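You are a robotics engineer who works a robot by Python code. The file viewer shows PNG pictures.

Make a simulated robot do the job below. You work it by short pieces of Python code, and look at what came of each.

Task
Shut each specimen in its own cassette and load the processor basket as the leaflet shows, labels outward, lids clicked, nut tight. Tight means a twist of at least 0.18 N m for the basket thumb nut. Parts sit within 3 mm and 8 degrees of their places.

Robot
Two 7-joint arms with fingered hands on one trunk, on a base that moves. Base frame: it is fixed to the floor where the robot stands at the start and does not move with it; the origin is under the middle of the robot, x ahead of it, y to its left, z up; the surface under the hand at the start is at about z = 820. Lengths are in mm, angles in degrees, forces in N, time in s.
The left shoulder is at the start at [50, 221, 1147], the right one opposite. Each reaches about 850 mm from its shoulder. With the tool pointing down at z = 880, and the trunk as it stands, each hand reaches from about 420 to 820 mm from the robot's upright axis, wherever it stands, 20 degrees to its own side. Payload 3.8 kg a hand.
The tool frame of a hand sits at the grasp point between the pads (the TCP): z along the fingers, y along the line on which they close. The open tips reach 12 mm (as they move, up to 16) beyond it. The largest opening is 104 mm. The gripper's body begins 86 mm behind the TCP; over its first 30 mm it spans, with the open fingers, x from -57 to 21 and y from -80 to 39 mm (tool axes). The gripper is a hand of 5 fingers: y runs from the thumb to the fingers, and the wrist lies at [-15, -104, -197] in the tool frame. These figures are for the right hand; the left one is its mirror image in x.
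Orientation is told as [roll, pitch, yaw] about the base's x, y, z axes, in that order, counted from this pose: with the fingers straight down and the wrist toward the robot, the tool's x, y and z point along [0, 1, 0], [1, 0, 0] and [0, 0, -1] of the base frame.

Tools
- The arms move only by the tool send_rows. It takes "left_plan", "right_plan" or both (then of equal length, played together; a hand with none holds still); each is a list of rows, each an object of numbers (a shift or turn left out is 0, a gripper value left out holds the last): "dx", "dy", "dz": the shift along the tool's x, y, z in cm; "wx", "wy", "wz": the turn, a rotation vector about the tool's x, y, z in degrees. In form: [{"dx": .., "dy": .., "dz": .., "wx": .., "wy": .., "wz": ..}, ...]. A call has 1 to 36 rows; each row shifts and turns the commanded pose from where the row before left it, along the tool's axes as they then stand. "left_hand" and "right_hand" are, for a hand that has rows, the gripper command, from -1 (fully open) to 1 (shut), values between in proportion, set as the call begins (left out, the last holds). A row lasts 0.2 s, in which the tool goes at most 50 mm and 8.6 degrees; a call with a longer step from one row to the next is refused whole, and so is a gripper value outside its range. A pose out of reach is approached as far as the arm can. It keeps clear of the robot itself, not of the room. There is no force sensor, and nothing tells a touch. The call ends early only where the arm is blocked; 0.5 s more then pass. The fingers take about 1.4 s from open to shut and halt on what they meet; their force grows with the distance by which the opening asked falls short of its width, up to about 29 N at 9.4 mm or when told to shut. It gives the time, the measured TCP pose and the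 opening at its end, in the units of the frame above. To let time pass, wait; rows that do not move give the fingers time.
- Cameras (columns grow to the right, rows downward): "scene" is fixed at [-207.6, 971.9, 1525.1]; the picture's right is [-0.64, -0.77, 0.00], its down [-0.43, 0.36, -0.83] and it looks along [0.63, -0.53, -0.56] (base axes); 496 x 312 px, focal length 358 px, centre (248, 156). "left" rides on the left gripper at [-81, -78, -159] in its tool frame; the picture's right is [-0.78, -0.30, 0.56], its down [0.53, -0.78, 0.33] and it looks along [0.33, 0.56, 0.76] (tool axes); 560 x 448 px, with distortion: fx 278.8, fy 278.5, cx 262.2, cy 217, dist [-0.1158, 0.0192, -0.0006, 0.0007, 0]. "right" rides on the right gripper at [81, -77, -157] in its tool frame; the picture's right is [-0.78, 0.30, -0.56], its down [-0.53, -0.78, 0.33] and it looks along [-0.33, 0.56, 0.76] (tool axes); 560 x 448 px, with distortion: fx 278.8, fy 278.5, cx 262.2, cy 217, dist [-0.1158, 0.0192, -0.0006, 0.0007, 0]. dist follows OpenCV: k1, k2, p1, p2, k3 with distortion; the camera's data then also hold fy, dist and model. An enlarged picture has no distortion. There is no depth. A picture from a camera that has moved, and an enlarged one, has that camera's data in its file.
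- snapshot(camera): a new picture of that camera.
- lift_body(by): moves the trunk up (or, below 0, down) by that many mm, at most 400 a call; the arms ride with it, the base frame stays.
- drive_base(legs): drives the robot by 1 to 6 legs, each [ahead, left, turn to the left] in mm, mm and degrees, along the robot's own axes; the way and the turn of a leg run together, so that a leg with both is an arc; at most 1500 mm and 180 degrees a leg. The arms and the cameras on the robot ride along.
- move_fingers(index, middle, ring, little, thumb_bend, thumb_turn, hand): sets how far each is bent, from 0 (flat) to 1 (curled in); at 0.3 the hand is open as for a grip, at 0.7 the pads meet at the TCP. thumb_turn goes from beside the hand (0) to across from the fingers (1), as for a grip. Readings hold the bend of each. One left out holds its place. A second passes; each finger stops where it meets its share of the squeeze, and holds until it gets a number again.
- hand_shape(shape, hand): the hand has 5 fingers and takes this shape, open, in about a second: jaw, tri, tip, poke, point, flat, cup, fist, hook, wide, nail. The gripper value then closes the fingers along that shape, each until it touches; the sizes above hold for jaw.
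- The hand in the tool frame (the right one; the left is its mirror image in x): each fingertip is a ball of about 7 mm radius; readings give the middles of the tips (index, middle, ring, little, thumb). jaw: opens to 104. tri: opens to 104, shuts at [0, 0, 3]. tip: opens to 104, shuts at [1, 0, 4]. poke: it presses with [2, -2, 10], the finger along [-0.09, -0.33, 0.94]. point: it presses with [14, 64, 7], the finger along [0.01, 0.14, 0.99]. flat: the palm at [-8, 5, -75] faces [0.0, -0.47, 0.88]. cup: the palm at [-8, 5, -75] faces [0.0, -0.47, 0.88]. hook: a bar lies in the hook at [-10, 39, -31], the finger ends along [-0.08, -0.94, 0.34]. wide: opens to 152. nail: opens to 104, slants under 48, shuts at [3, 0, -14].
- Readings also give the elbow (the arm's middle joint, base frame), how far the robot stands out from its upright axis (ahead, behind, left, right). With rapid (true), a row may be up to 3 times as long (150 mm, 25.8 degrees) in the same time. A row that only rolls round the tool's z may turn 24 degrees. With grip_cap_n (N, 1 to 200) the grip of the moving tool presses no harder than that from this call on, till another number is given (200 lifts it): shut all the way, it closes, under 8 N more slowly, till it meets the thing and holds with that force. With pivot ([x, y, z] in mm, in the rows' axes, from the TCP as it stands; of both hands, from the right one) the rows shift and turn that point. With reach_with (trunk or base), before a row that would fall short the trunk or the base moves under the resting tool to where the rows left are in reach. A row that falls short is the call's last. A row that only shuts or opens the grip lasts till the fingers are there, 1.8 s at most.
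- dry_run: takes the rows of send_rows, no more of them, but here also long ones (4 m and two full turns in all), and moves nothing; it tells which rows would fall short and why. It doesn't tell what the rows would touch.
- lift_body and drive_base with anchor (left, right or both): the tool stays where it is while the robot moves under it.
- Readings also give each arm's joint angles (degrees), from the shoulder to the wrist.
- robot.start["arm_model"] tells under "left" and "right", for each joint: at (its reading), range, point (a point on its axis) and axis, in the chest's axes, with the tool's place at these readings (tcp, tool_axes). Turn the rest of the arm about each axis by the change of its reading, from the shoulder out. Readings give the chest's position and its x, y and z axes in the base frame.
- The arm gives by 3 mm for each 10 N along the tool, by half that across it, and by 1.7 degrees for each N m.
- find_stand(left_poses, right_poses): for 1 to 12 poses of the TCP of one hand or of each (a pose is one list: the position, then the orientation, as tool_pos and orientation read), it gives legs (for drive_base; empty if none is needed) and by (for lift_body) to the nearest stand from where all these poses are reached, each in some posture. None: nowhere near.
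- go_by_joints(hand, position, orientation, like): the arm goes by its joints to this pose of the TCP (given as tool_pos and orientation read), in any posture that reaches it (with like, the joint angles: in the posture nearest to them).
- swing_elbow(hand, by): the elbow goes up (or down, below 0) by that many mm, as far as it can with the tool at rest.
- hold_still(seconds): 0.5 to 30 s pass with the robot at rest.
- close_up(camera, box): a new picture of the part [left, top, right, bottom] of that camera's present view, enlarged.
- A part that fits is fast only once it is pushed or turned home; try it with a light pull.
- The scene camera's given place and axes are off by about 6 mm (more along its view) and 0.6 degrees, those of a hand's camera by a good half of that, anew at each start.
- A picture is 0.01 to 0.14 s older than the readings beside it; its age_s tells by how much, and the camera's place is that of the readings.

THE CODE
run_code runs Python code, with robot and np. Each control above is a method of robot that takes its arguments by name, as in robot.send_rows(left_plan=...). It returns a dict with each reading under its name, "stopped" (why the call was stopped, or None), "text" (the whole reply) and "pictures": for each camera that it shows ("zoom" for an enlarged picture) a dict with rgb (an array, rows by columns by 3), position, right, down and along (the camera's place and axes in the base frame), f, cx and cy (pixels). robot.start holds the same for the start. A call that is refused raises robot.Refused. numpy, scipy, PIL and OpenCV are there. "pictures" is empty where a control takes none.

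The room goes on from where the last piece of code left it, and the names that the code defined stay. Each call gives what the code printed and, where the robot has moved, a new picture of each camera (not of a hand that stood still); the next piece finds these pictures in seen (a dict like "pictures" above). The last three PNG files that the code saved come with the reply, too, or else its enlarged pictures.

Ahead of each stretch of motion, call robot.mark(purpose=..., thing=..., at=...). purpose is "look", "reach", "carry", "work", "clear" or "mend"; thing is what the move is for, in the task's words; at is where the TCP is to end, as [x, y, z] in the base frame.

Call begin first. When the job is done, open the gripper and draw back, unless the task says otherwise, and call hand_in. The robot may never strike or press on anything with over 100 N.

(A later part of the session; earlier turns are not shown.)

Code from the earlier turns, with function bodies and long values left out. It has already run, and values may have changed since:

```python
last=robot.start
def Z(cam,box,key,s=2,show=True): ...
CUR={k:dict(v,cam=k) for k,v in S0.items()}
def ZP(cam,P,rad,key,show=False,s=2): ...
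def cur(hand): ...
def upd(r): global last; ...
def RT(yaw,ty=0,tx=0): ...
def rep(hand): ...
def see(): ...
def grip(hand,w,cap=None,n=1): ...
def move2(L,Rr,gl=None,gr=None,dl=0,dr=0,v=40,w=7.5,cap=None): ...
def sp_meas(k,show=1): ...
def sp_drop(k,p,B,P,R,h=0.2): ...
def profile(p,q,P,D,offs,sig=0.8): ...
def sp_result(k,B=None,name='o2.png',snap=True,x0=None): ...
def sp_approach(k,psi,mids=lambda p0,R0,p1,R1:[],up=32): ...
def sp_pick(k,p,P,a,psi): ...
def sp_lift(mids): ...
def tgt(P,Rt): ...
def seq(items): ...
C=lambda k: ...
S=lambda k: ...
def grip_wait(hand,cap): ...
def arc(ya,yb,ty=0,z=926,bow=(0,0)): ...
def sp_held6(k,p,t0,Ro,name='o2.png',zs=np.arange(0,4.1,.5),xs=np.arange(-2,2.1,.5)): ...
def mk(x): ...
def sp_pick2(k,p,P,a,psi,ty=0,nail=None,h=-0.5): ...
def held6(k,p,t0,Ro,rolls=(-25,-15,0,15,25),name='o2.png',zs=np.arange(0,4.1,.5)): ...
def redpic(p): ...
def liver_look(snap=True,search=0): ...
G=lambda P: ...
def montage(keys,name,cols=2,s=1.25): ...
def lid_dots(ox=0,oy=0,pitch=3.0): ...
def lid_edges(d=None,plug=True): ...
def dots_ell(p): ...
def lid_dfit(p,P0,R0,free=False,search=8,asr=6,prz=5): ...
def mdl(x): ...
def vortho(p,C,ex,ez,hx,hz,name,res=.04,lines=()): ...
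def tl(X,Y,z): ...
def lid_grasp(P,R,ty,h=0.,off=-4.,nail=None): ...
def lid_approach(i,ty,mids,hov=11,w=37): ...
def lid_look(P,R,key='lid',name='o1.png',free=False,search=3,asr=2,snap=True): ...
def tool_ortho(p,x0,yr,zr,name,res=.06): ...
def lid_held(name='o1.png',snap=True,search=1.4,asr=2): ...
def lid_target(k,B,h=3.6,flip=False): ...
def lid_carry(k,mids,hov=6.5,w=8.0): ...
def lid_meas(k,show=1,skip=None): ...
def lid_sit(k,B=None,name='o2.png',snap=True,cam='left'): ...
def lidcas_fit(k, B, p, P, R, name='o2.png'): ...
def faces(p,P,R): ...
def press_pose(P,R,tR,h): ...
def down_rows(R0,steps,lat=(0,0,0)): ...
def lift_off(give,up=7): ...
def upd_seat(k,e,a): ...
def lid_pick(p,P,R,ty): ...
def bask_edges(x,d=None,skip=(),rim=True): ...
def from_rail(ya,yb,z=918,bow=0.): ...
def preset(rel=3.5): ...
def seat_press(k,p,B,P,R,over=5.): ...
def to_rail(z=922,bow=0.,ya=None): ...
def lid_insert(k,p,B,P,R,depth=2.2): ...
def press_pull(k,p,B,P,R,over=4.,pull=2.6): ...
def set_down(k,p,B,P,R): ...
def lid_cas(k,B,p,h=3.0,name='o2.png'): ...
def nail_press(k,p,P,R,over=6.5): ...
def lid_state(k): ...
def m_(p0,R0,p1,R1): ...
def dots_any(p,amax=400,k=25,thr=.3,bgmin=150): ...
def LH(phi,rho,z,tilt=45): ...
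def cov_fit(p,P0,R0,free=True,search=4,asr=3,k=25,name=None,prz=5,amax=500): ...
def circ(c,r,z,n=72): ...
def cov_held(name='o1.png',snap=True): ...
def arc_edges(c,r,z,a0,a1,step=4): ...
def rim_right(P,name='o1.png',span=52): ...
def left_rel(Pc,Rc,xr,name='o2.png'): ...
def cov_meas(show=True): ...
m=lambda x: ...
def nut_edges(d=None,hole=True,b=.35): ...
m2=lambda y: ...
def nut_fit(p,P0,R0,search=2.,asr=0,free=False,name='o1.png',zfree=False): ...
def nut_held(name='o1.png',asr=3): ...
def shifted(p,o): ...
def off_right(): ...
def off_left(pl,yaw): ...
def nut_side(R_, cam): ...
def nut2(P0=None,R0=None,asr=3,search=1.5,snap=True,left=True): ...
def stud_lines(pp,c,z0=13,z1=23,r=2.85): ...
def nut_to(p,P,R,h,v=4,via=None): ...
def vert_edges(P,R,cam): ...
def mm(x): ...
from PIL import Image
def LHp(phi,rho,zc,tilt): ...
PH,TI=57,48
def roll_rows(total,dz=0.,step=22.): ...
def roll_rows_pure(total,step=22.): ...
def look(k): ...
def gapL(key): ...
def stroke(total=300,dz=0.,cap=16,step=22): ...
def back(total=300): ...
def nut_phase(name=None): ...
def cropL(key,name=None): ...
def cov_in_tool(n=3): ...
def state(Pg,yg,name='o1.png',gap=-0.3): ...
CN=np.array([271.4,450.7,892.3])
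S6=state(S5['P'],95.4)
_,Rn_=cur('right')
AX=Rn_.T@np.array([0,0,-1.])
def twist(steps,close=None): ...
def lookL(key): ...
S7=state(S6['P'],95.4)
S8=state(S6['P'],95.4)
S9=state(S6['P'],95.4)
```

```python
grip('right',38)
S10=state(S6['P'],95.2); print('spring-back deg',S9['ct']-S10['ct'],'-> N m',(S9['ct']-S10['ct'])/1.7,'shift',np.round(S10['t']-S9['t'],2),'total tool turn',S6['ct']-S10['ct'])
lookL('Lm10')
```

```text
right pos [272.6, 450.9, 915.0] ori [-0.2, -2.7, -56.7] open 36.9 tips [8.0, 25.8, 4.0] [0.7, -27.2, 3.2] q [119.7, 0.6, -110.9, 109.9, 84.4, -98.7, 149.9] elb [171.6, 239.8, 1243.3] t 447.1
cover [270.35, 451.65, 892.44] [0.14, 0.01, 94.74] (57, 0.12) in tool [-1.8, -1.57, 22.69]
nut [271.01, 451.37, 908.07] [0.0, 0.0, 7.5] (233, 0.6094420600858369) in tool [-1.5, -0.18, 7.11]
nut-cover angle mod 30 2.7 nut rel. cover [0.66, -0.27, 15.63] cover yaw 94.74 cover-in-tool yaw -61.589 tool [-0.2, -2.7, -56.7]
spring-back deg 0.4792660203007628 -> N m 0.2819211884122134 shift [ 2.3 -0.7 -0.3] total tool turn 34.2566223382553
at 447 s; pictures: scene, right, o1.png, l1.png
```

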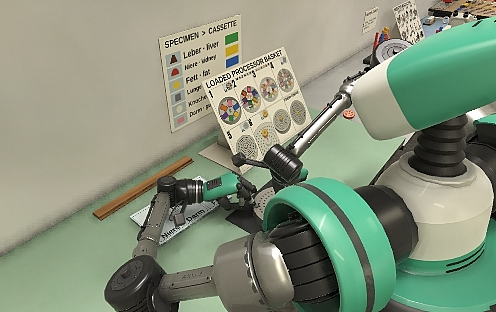

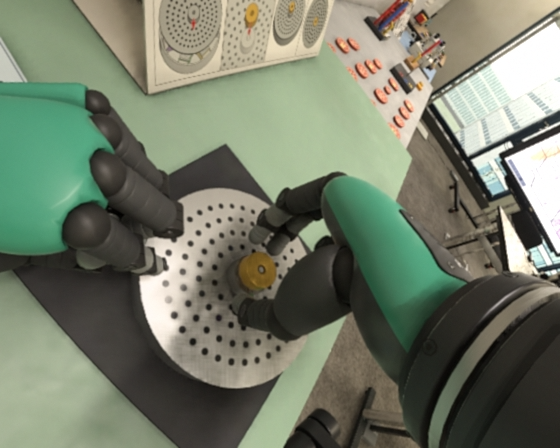

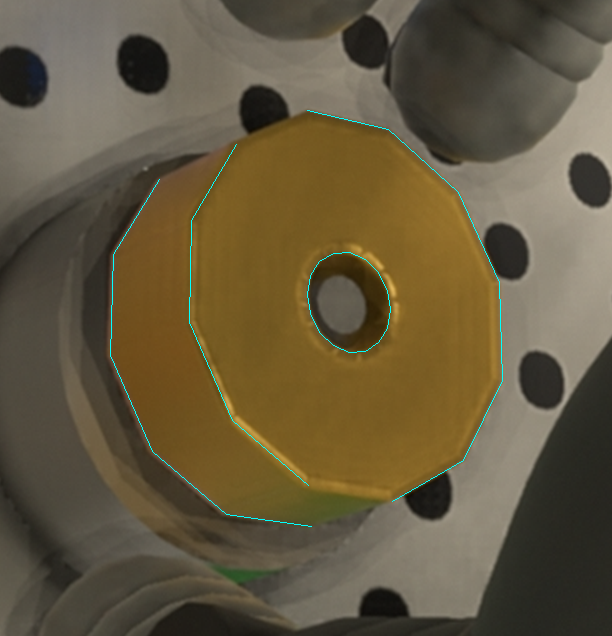

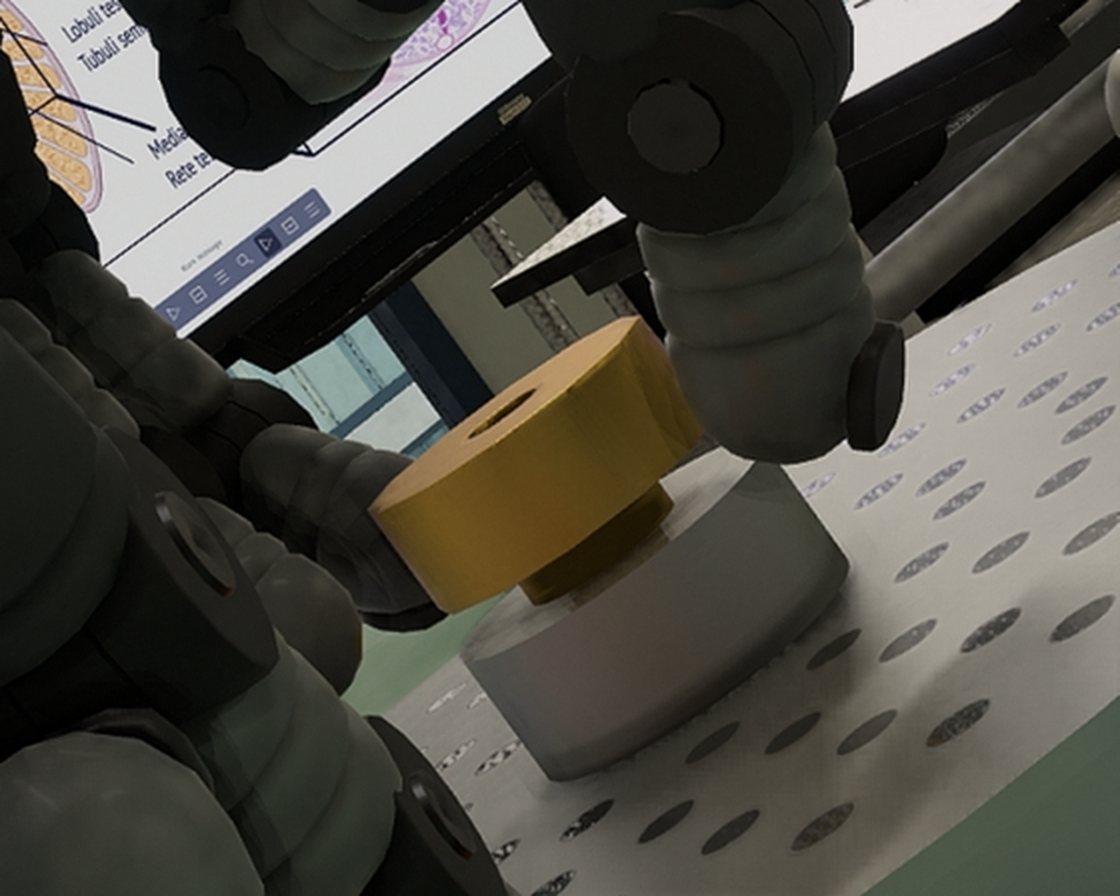

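```python
pR,RR=cur('right'); pL,RL=cur('left')
Pend=np.array([225.,360.,1015.]); Rend=RT(-20)
La=LHp(PH,72,912,TI); Lb=LHp(PH+5,165,975,42)
robot.mark(purpose='clear',thing='processor basket',at=[float(a) for a in Pend])
move2([(La[0],La[1],10),(Lb[0],Lb[1],30)],[(pR+[0,0,28],RR,14),(pR+[-8,-15,62],RT(-48),28),(Pend,Rend,35)],gr=-1.0)
see()
Image.fromarray(ZP('left',CN+[0,0,5],95,'Lfin')['rgb']).resize((1120,896),Image.LANCZOS).save('l1.png')
Image.fromarray(ZP('right',CN+[0,0,0],95,'Rfin')['rgb']).resize((1120,896),Image.LANCZOS).save('r1.png')
Image.fromarray(CUR['scene']['rgb']).resize((992,624),Image.LANCZOS).save('s1.png')
```

```text
rows 9
left pos [350.6, 601.1, 972.6] ori [0.0, -41.8, -117.8] open 0.0 tips [-3.2, 1.0, 3.4] [-6.3, -3.3, -41.0] q [57.8, 61.9, -51.9, 86.6, 151.0, -87.5, -89.3] elb [165.1, 919.2, 1057.0] t 449.4
right pos [224.6, 361.7, 1014.7] ori [0.2, -0.2, -19.8] open 96.8 tips [8.8, 59.4, 2.6] [0.0, -59.3, 0.4] q [131.2, 41.2, -102.4, 141.9, 77.3, -87.8, 108.3] elb [56.9, 65.9, 1272.0] t 449.4
at 450 s; pictures: scene, right, left, l1.png, r1.png, s1.png
```

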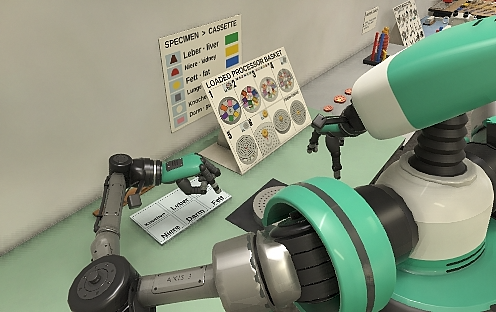

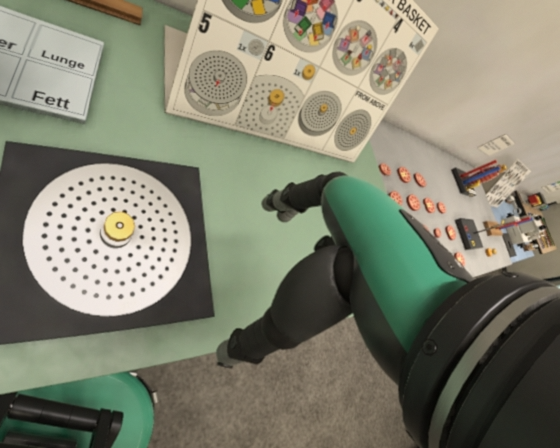

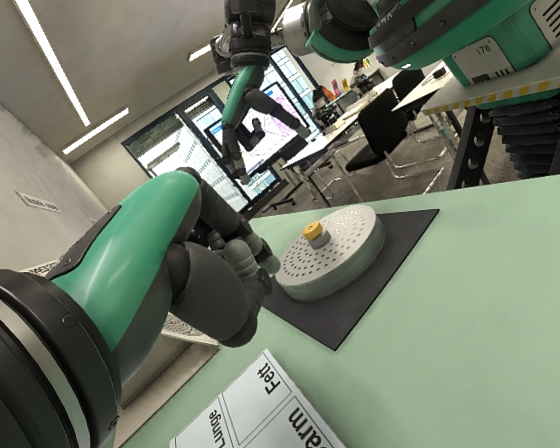

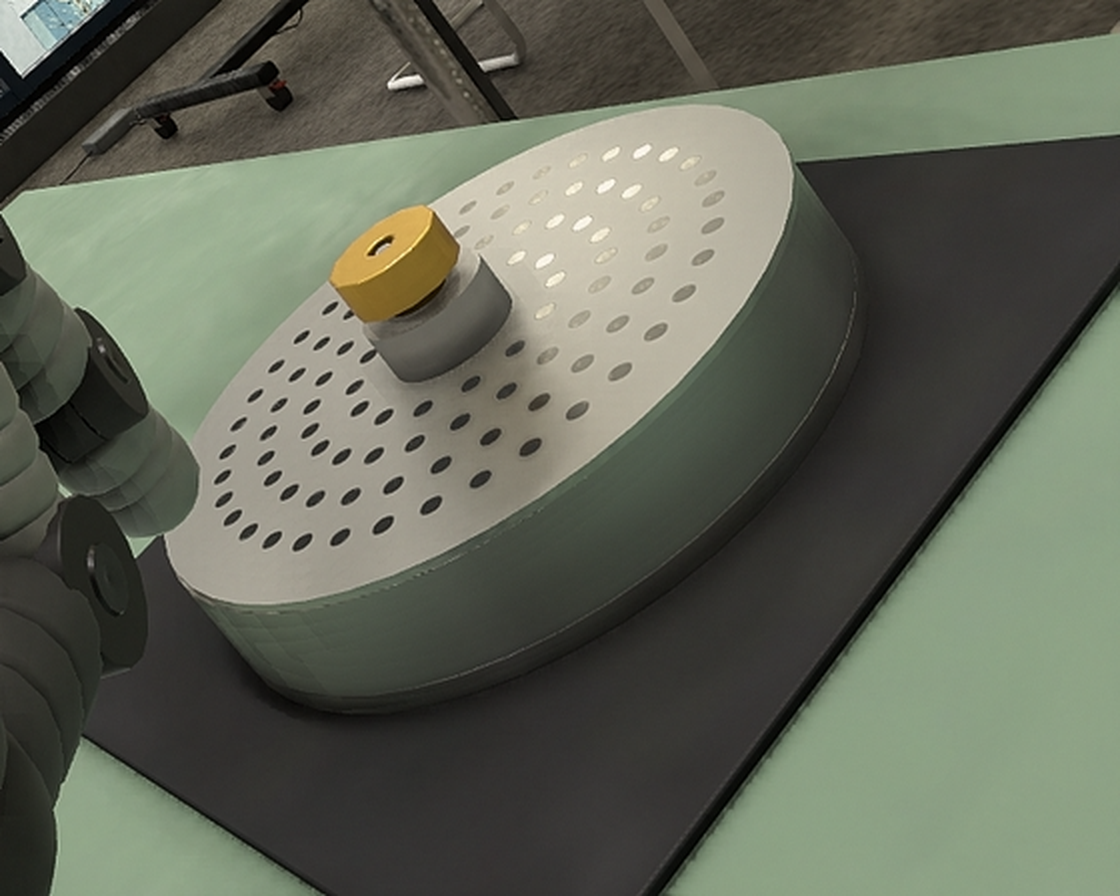

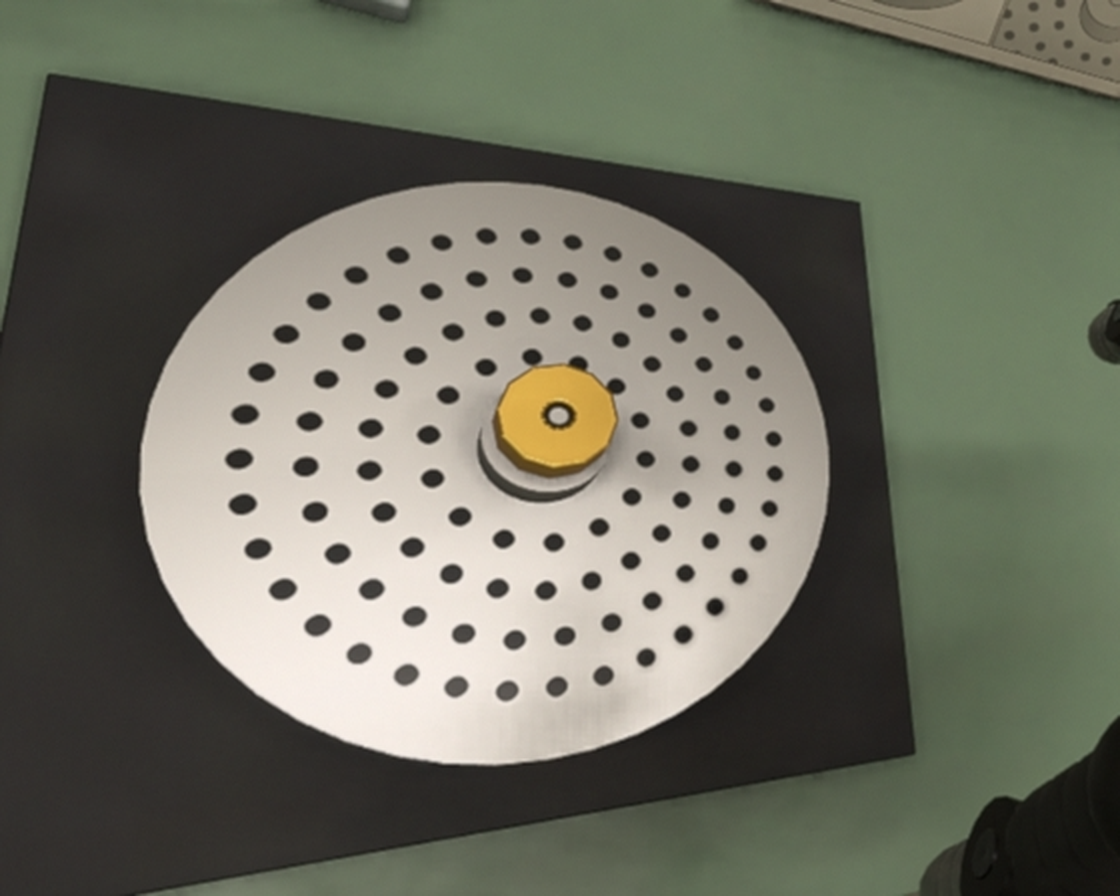

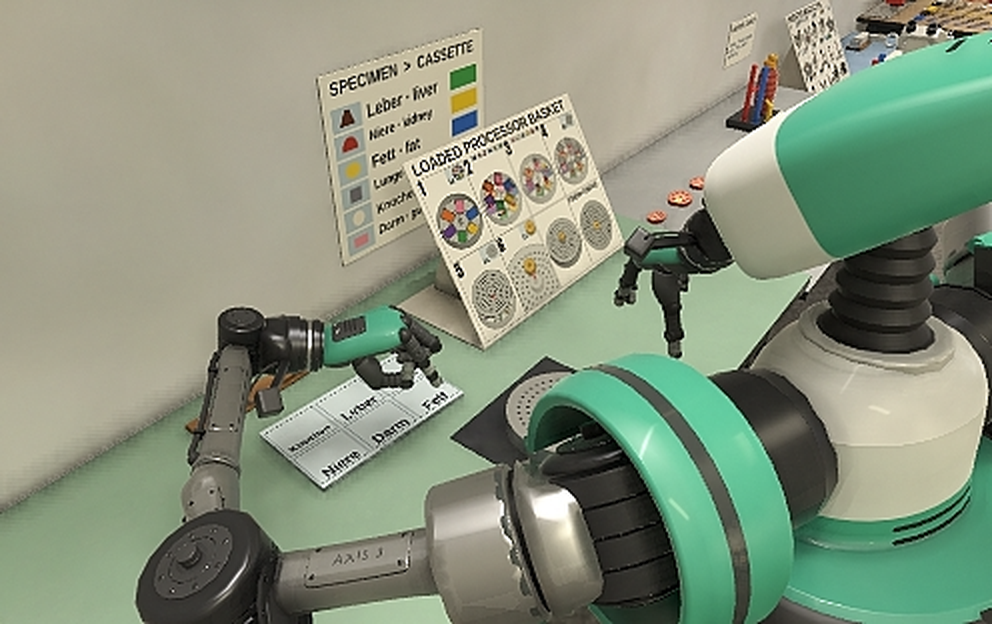

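```python
robot.mark(purpose='clear',thing='processor basket',at=[float(a) for a in cur('left')[0]])
r=upd(robot.hand_shape(shape='jaw',hand='left')); rep('left')
see()
Image.fromarray(Z('right',[230,50,400,186],'leaf_end',show=False)['rgb']).resize((1120,896),Image.LANCZOS).save('leaf.png')
S11=state([270.6,451.6,892.3],94.7,name=None)
Image.fromarray(CUR['left']['rgb']).resize((1120,896),Image.LANCZOS).save('l1.png')
```

```text
left pos [350.6, 600.9, 972.4] ori [0.0, -41.9, -117.9] open 96.3 tips [-5.3, 54.1, 4.5] [0.2, -56.6, 1.4] q [57.8, 61.8, -51.9, 86.6, 151.0, -87.6, -89.3] elb [165.2, 917.7, 1057.1] t 451.1
cover [270.51, 450.42, 893.43] [0.16, 0.16, 94.7] (97, 0.12) in tool [99.56, 11.17, 121.58]
nut [271.25, 450.32, 909.06] [0.0, 0.0, 7.2] (163, 0.7423312883435583) in tool [99.7, 11.96, 105.96]
nut-cover angle mod 30 2.4 nut rel. cover [0.74, -0.09, 15.63] cover yaw 94.7 cover-in-tool yaw -24.775 tool [0.0, 0.0, -20.1]
at 452 s; pictures: scene, left, leaf.png, l1.png
```

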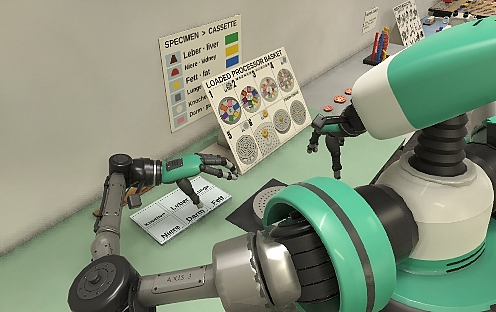

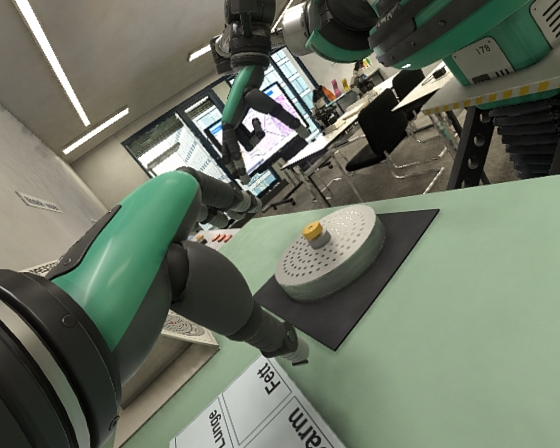

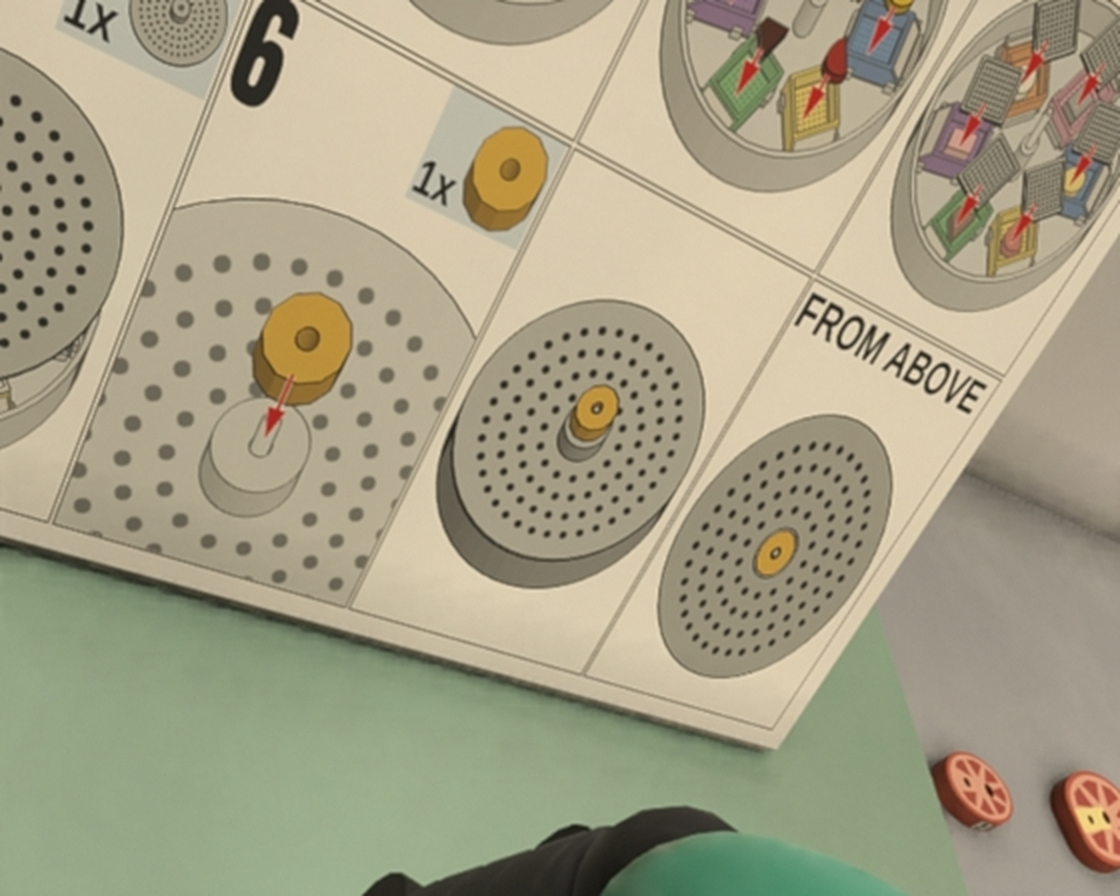

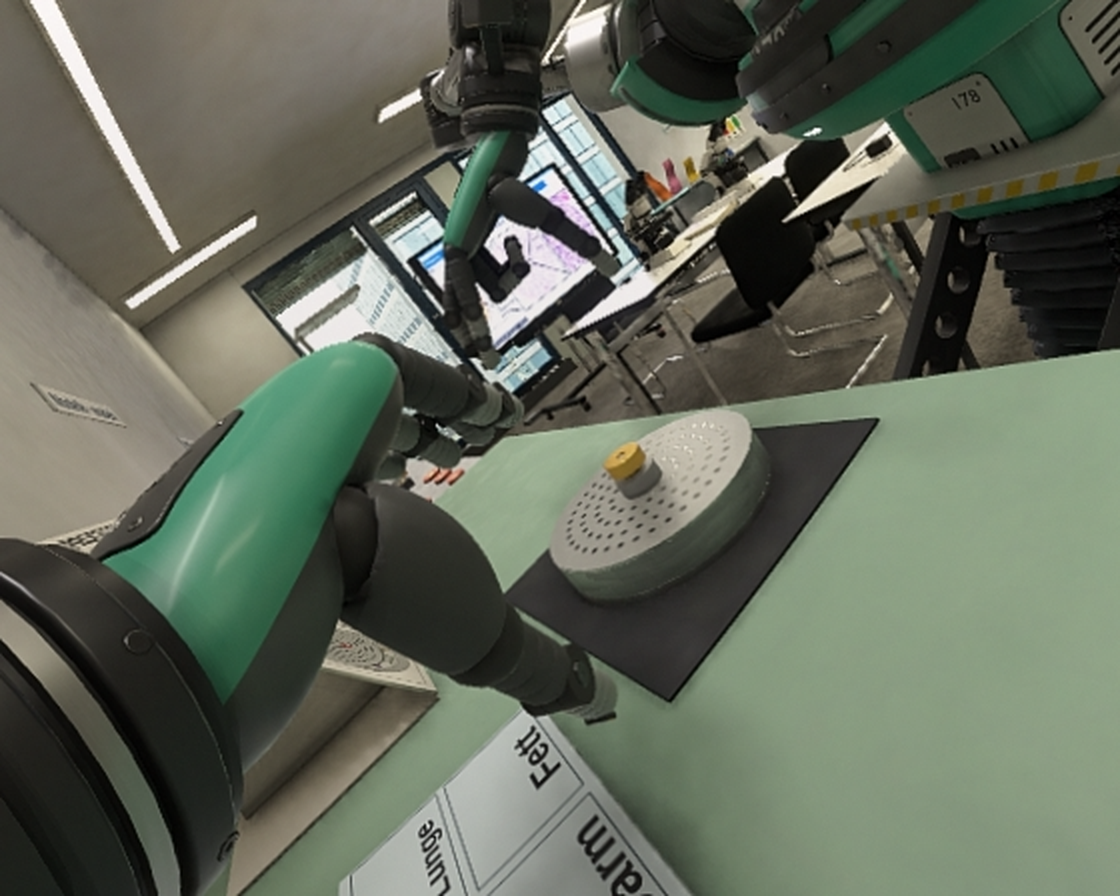

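Request:
hand_in()

```text
Handed in.
```

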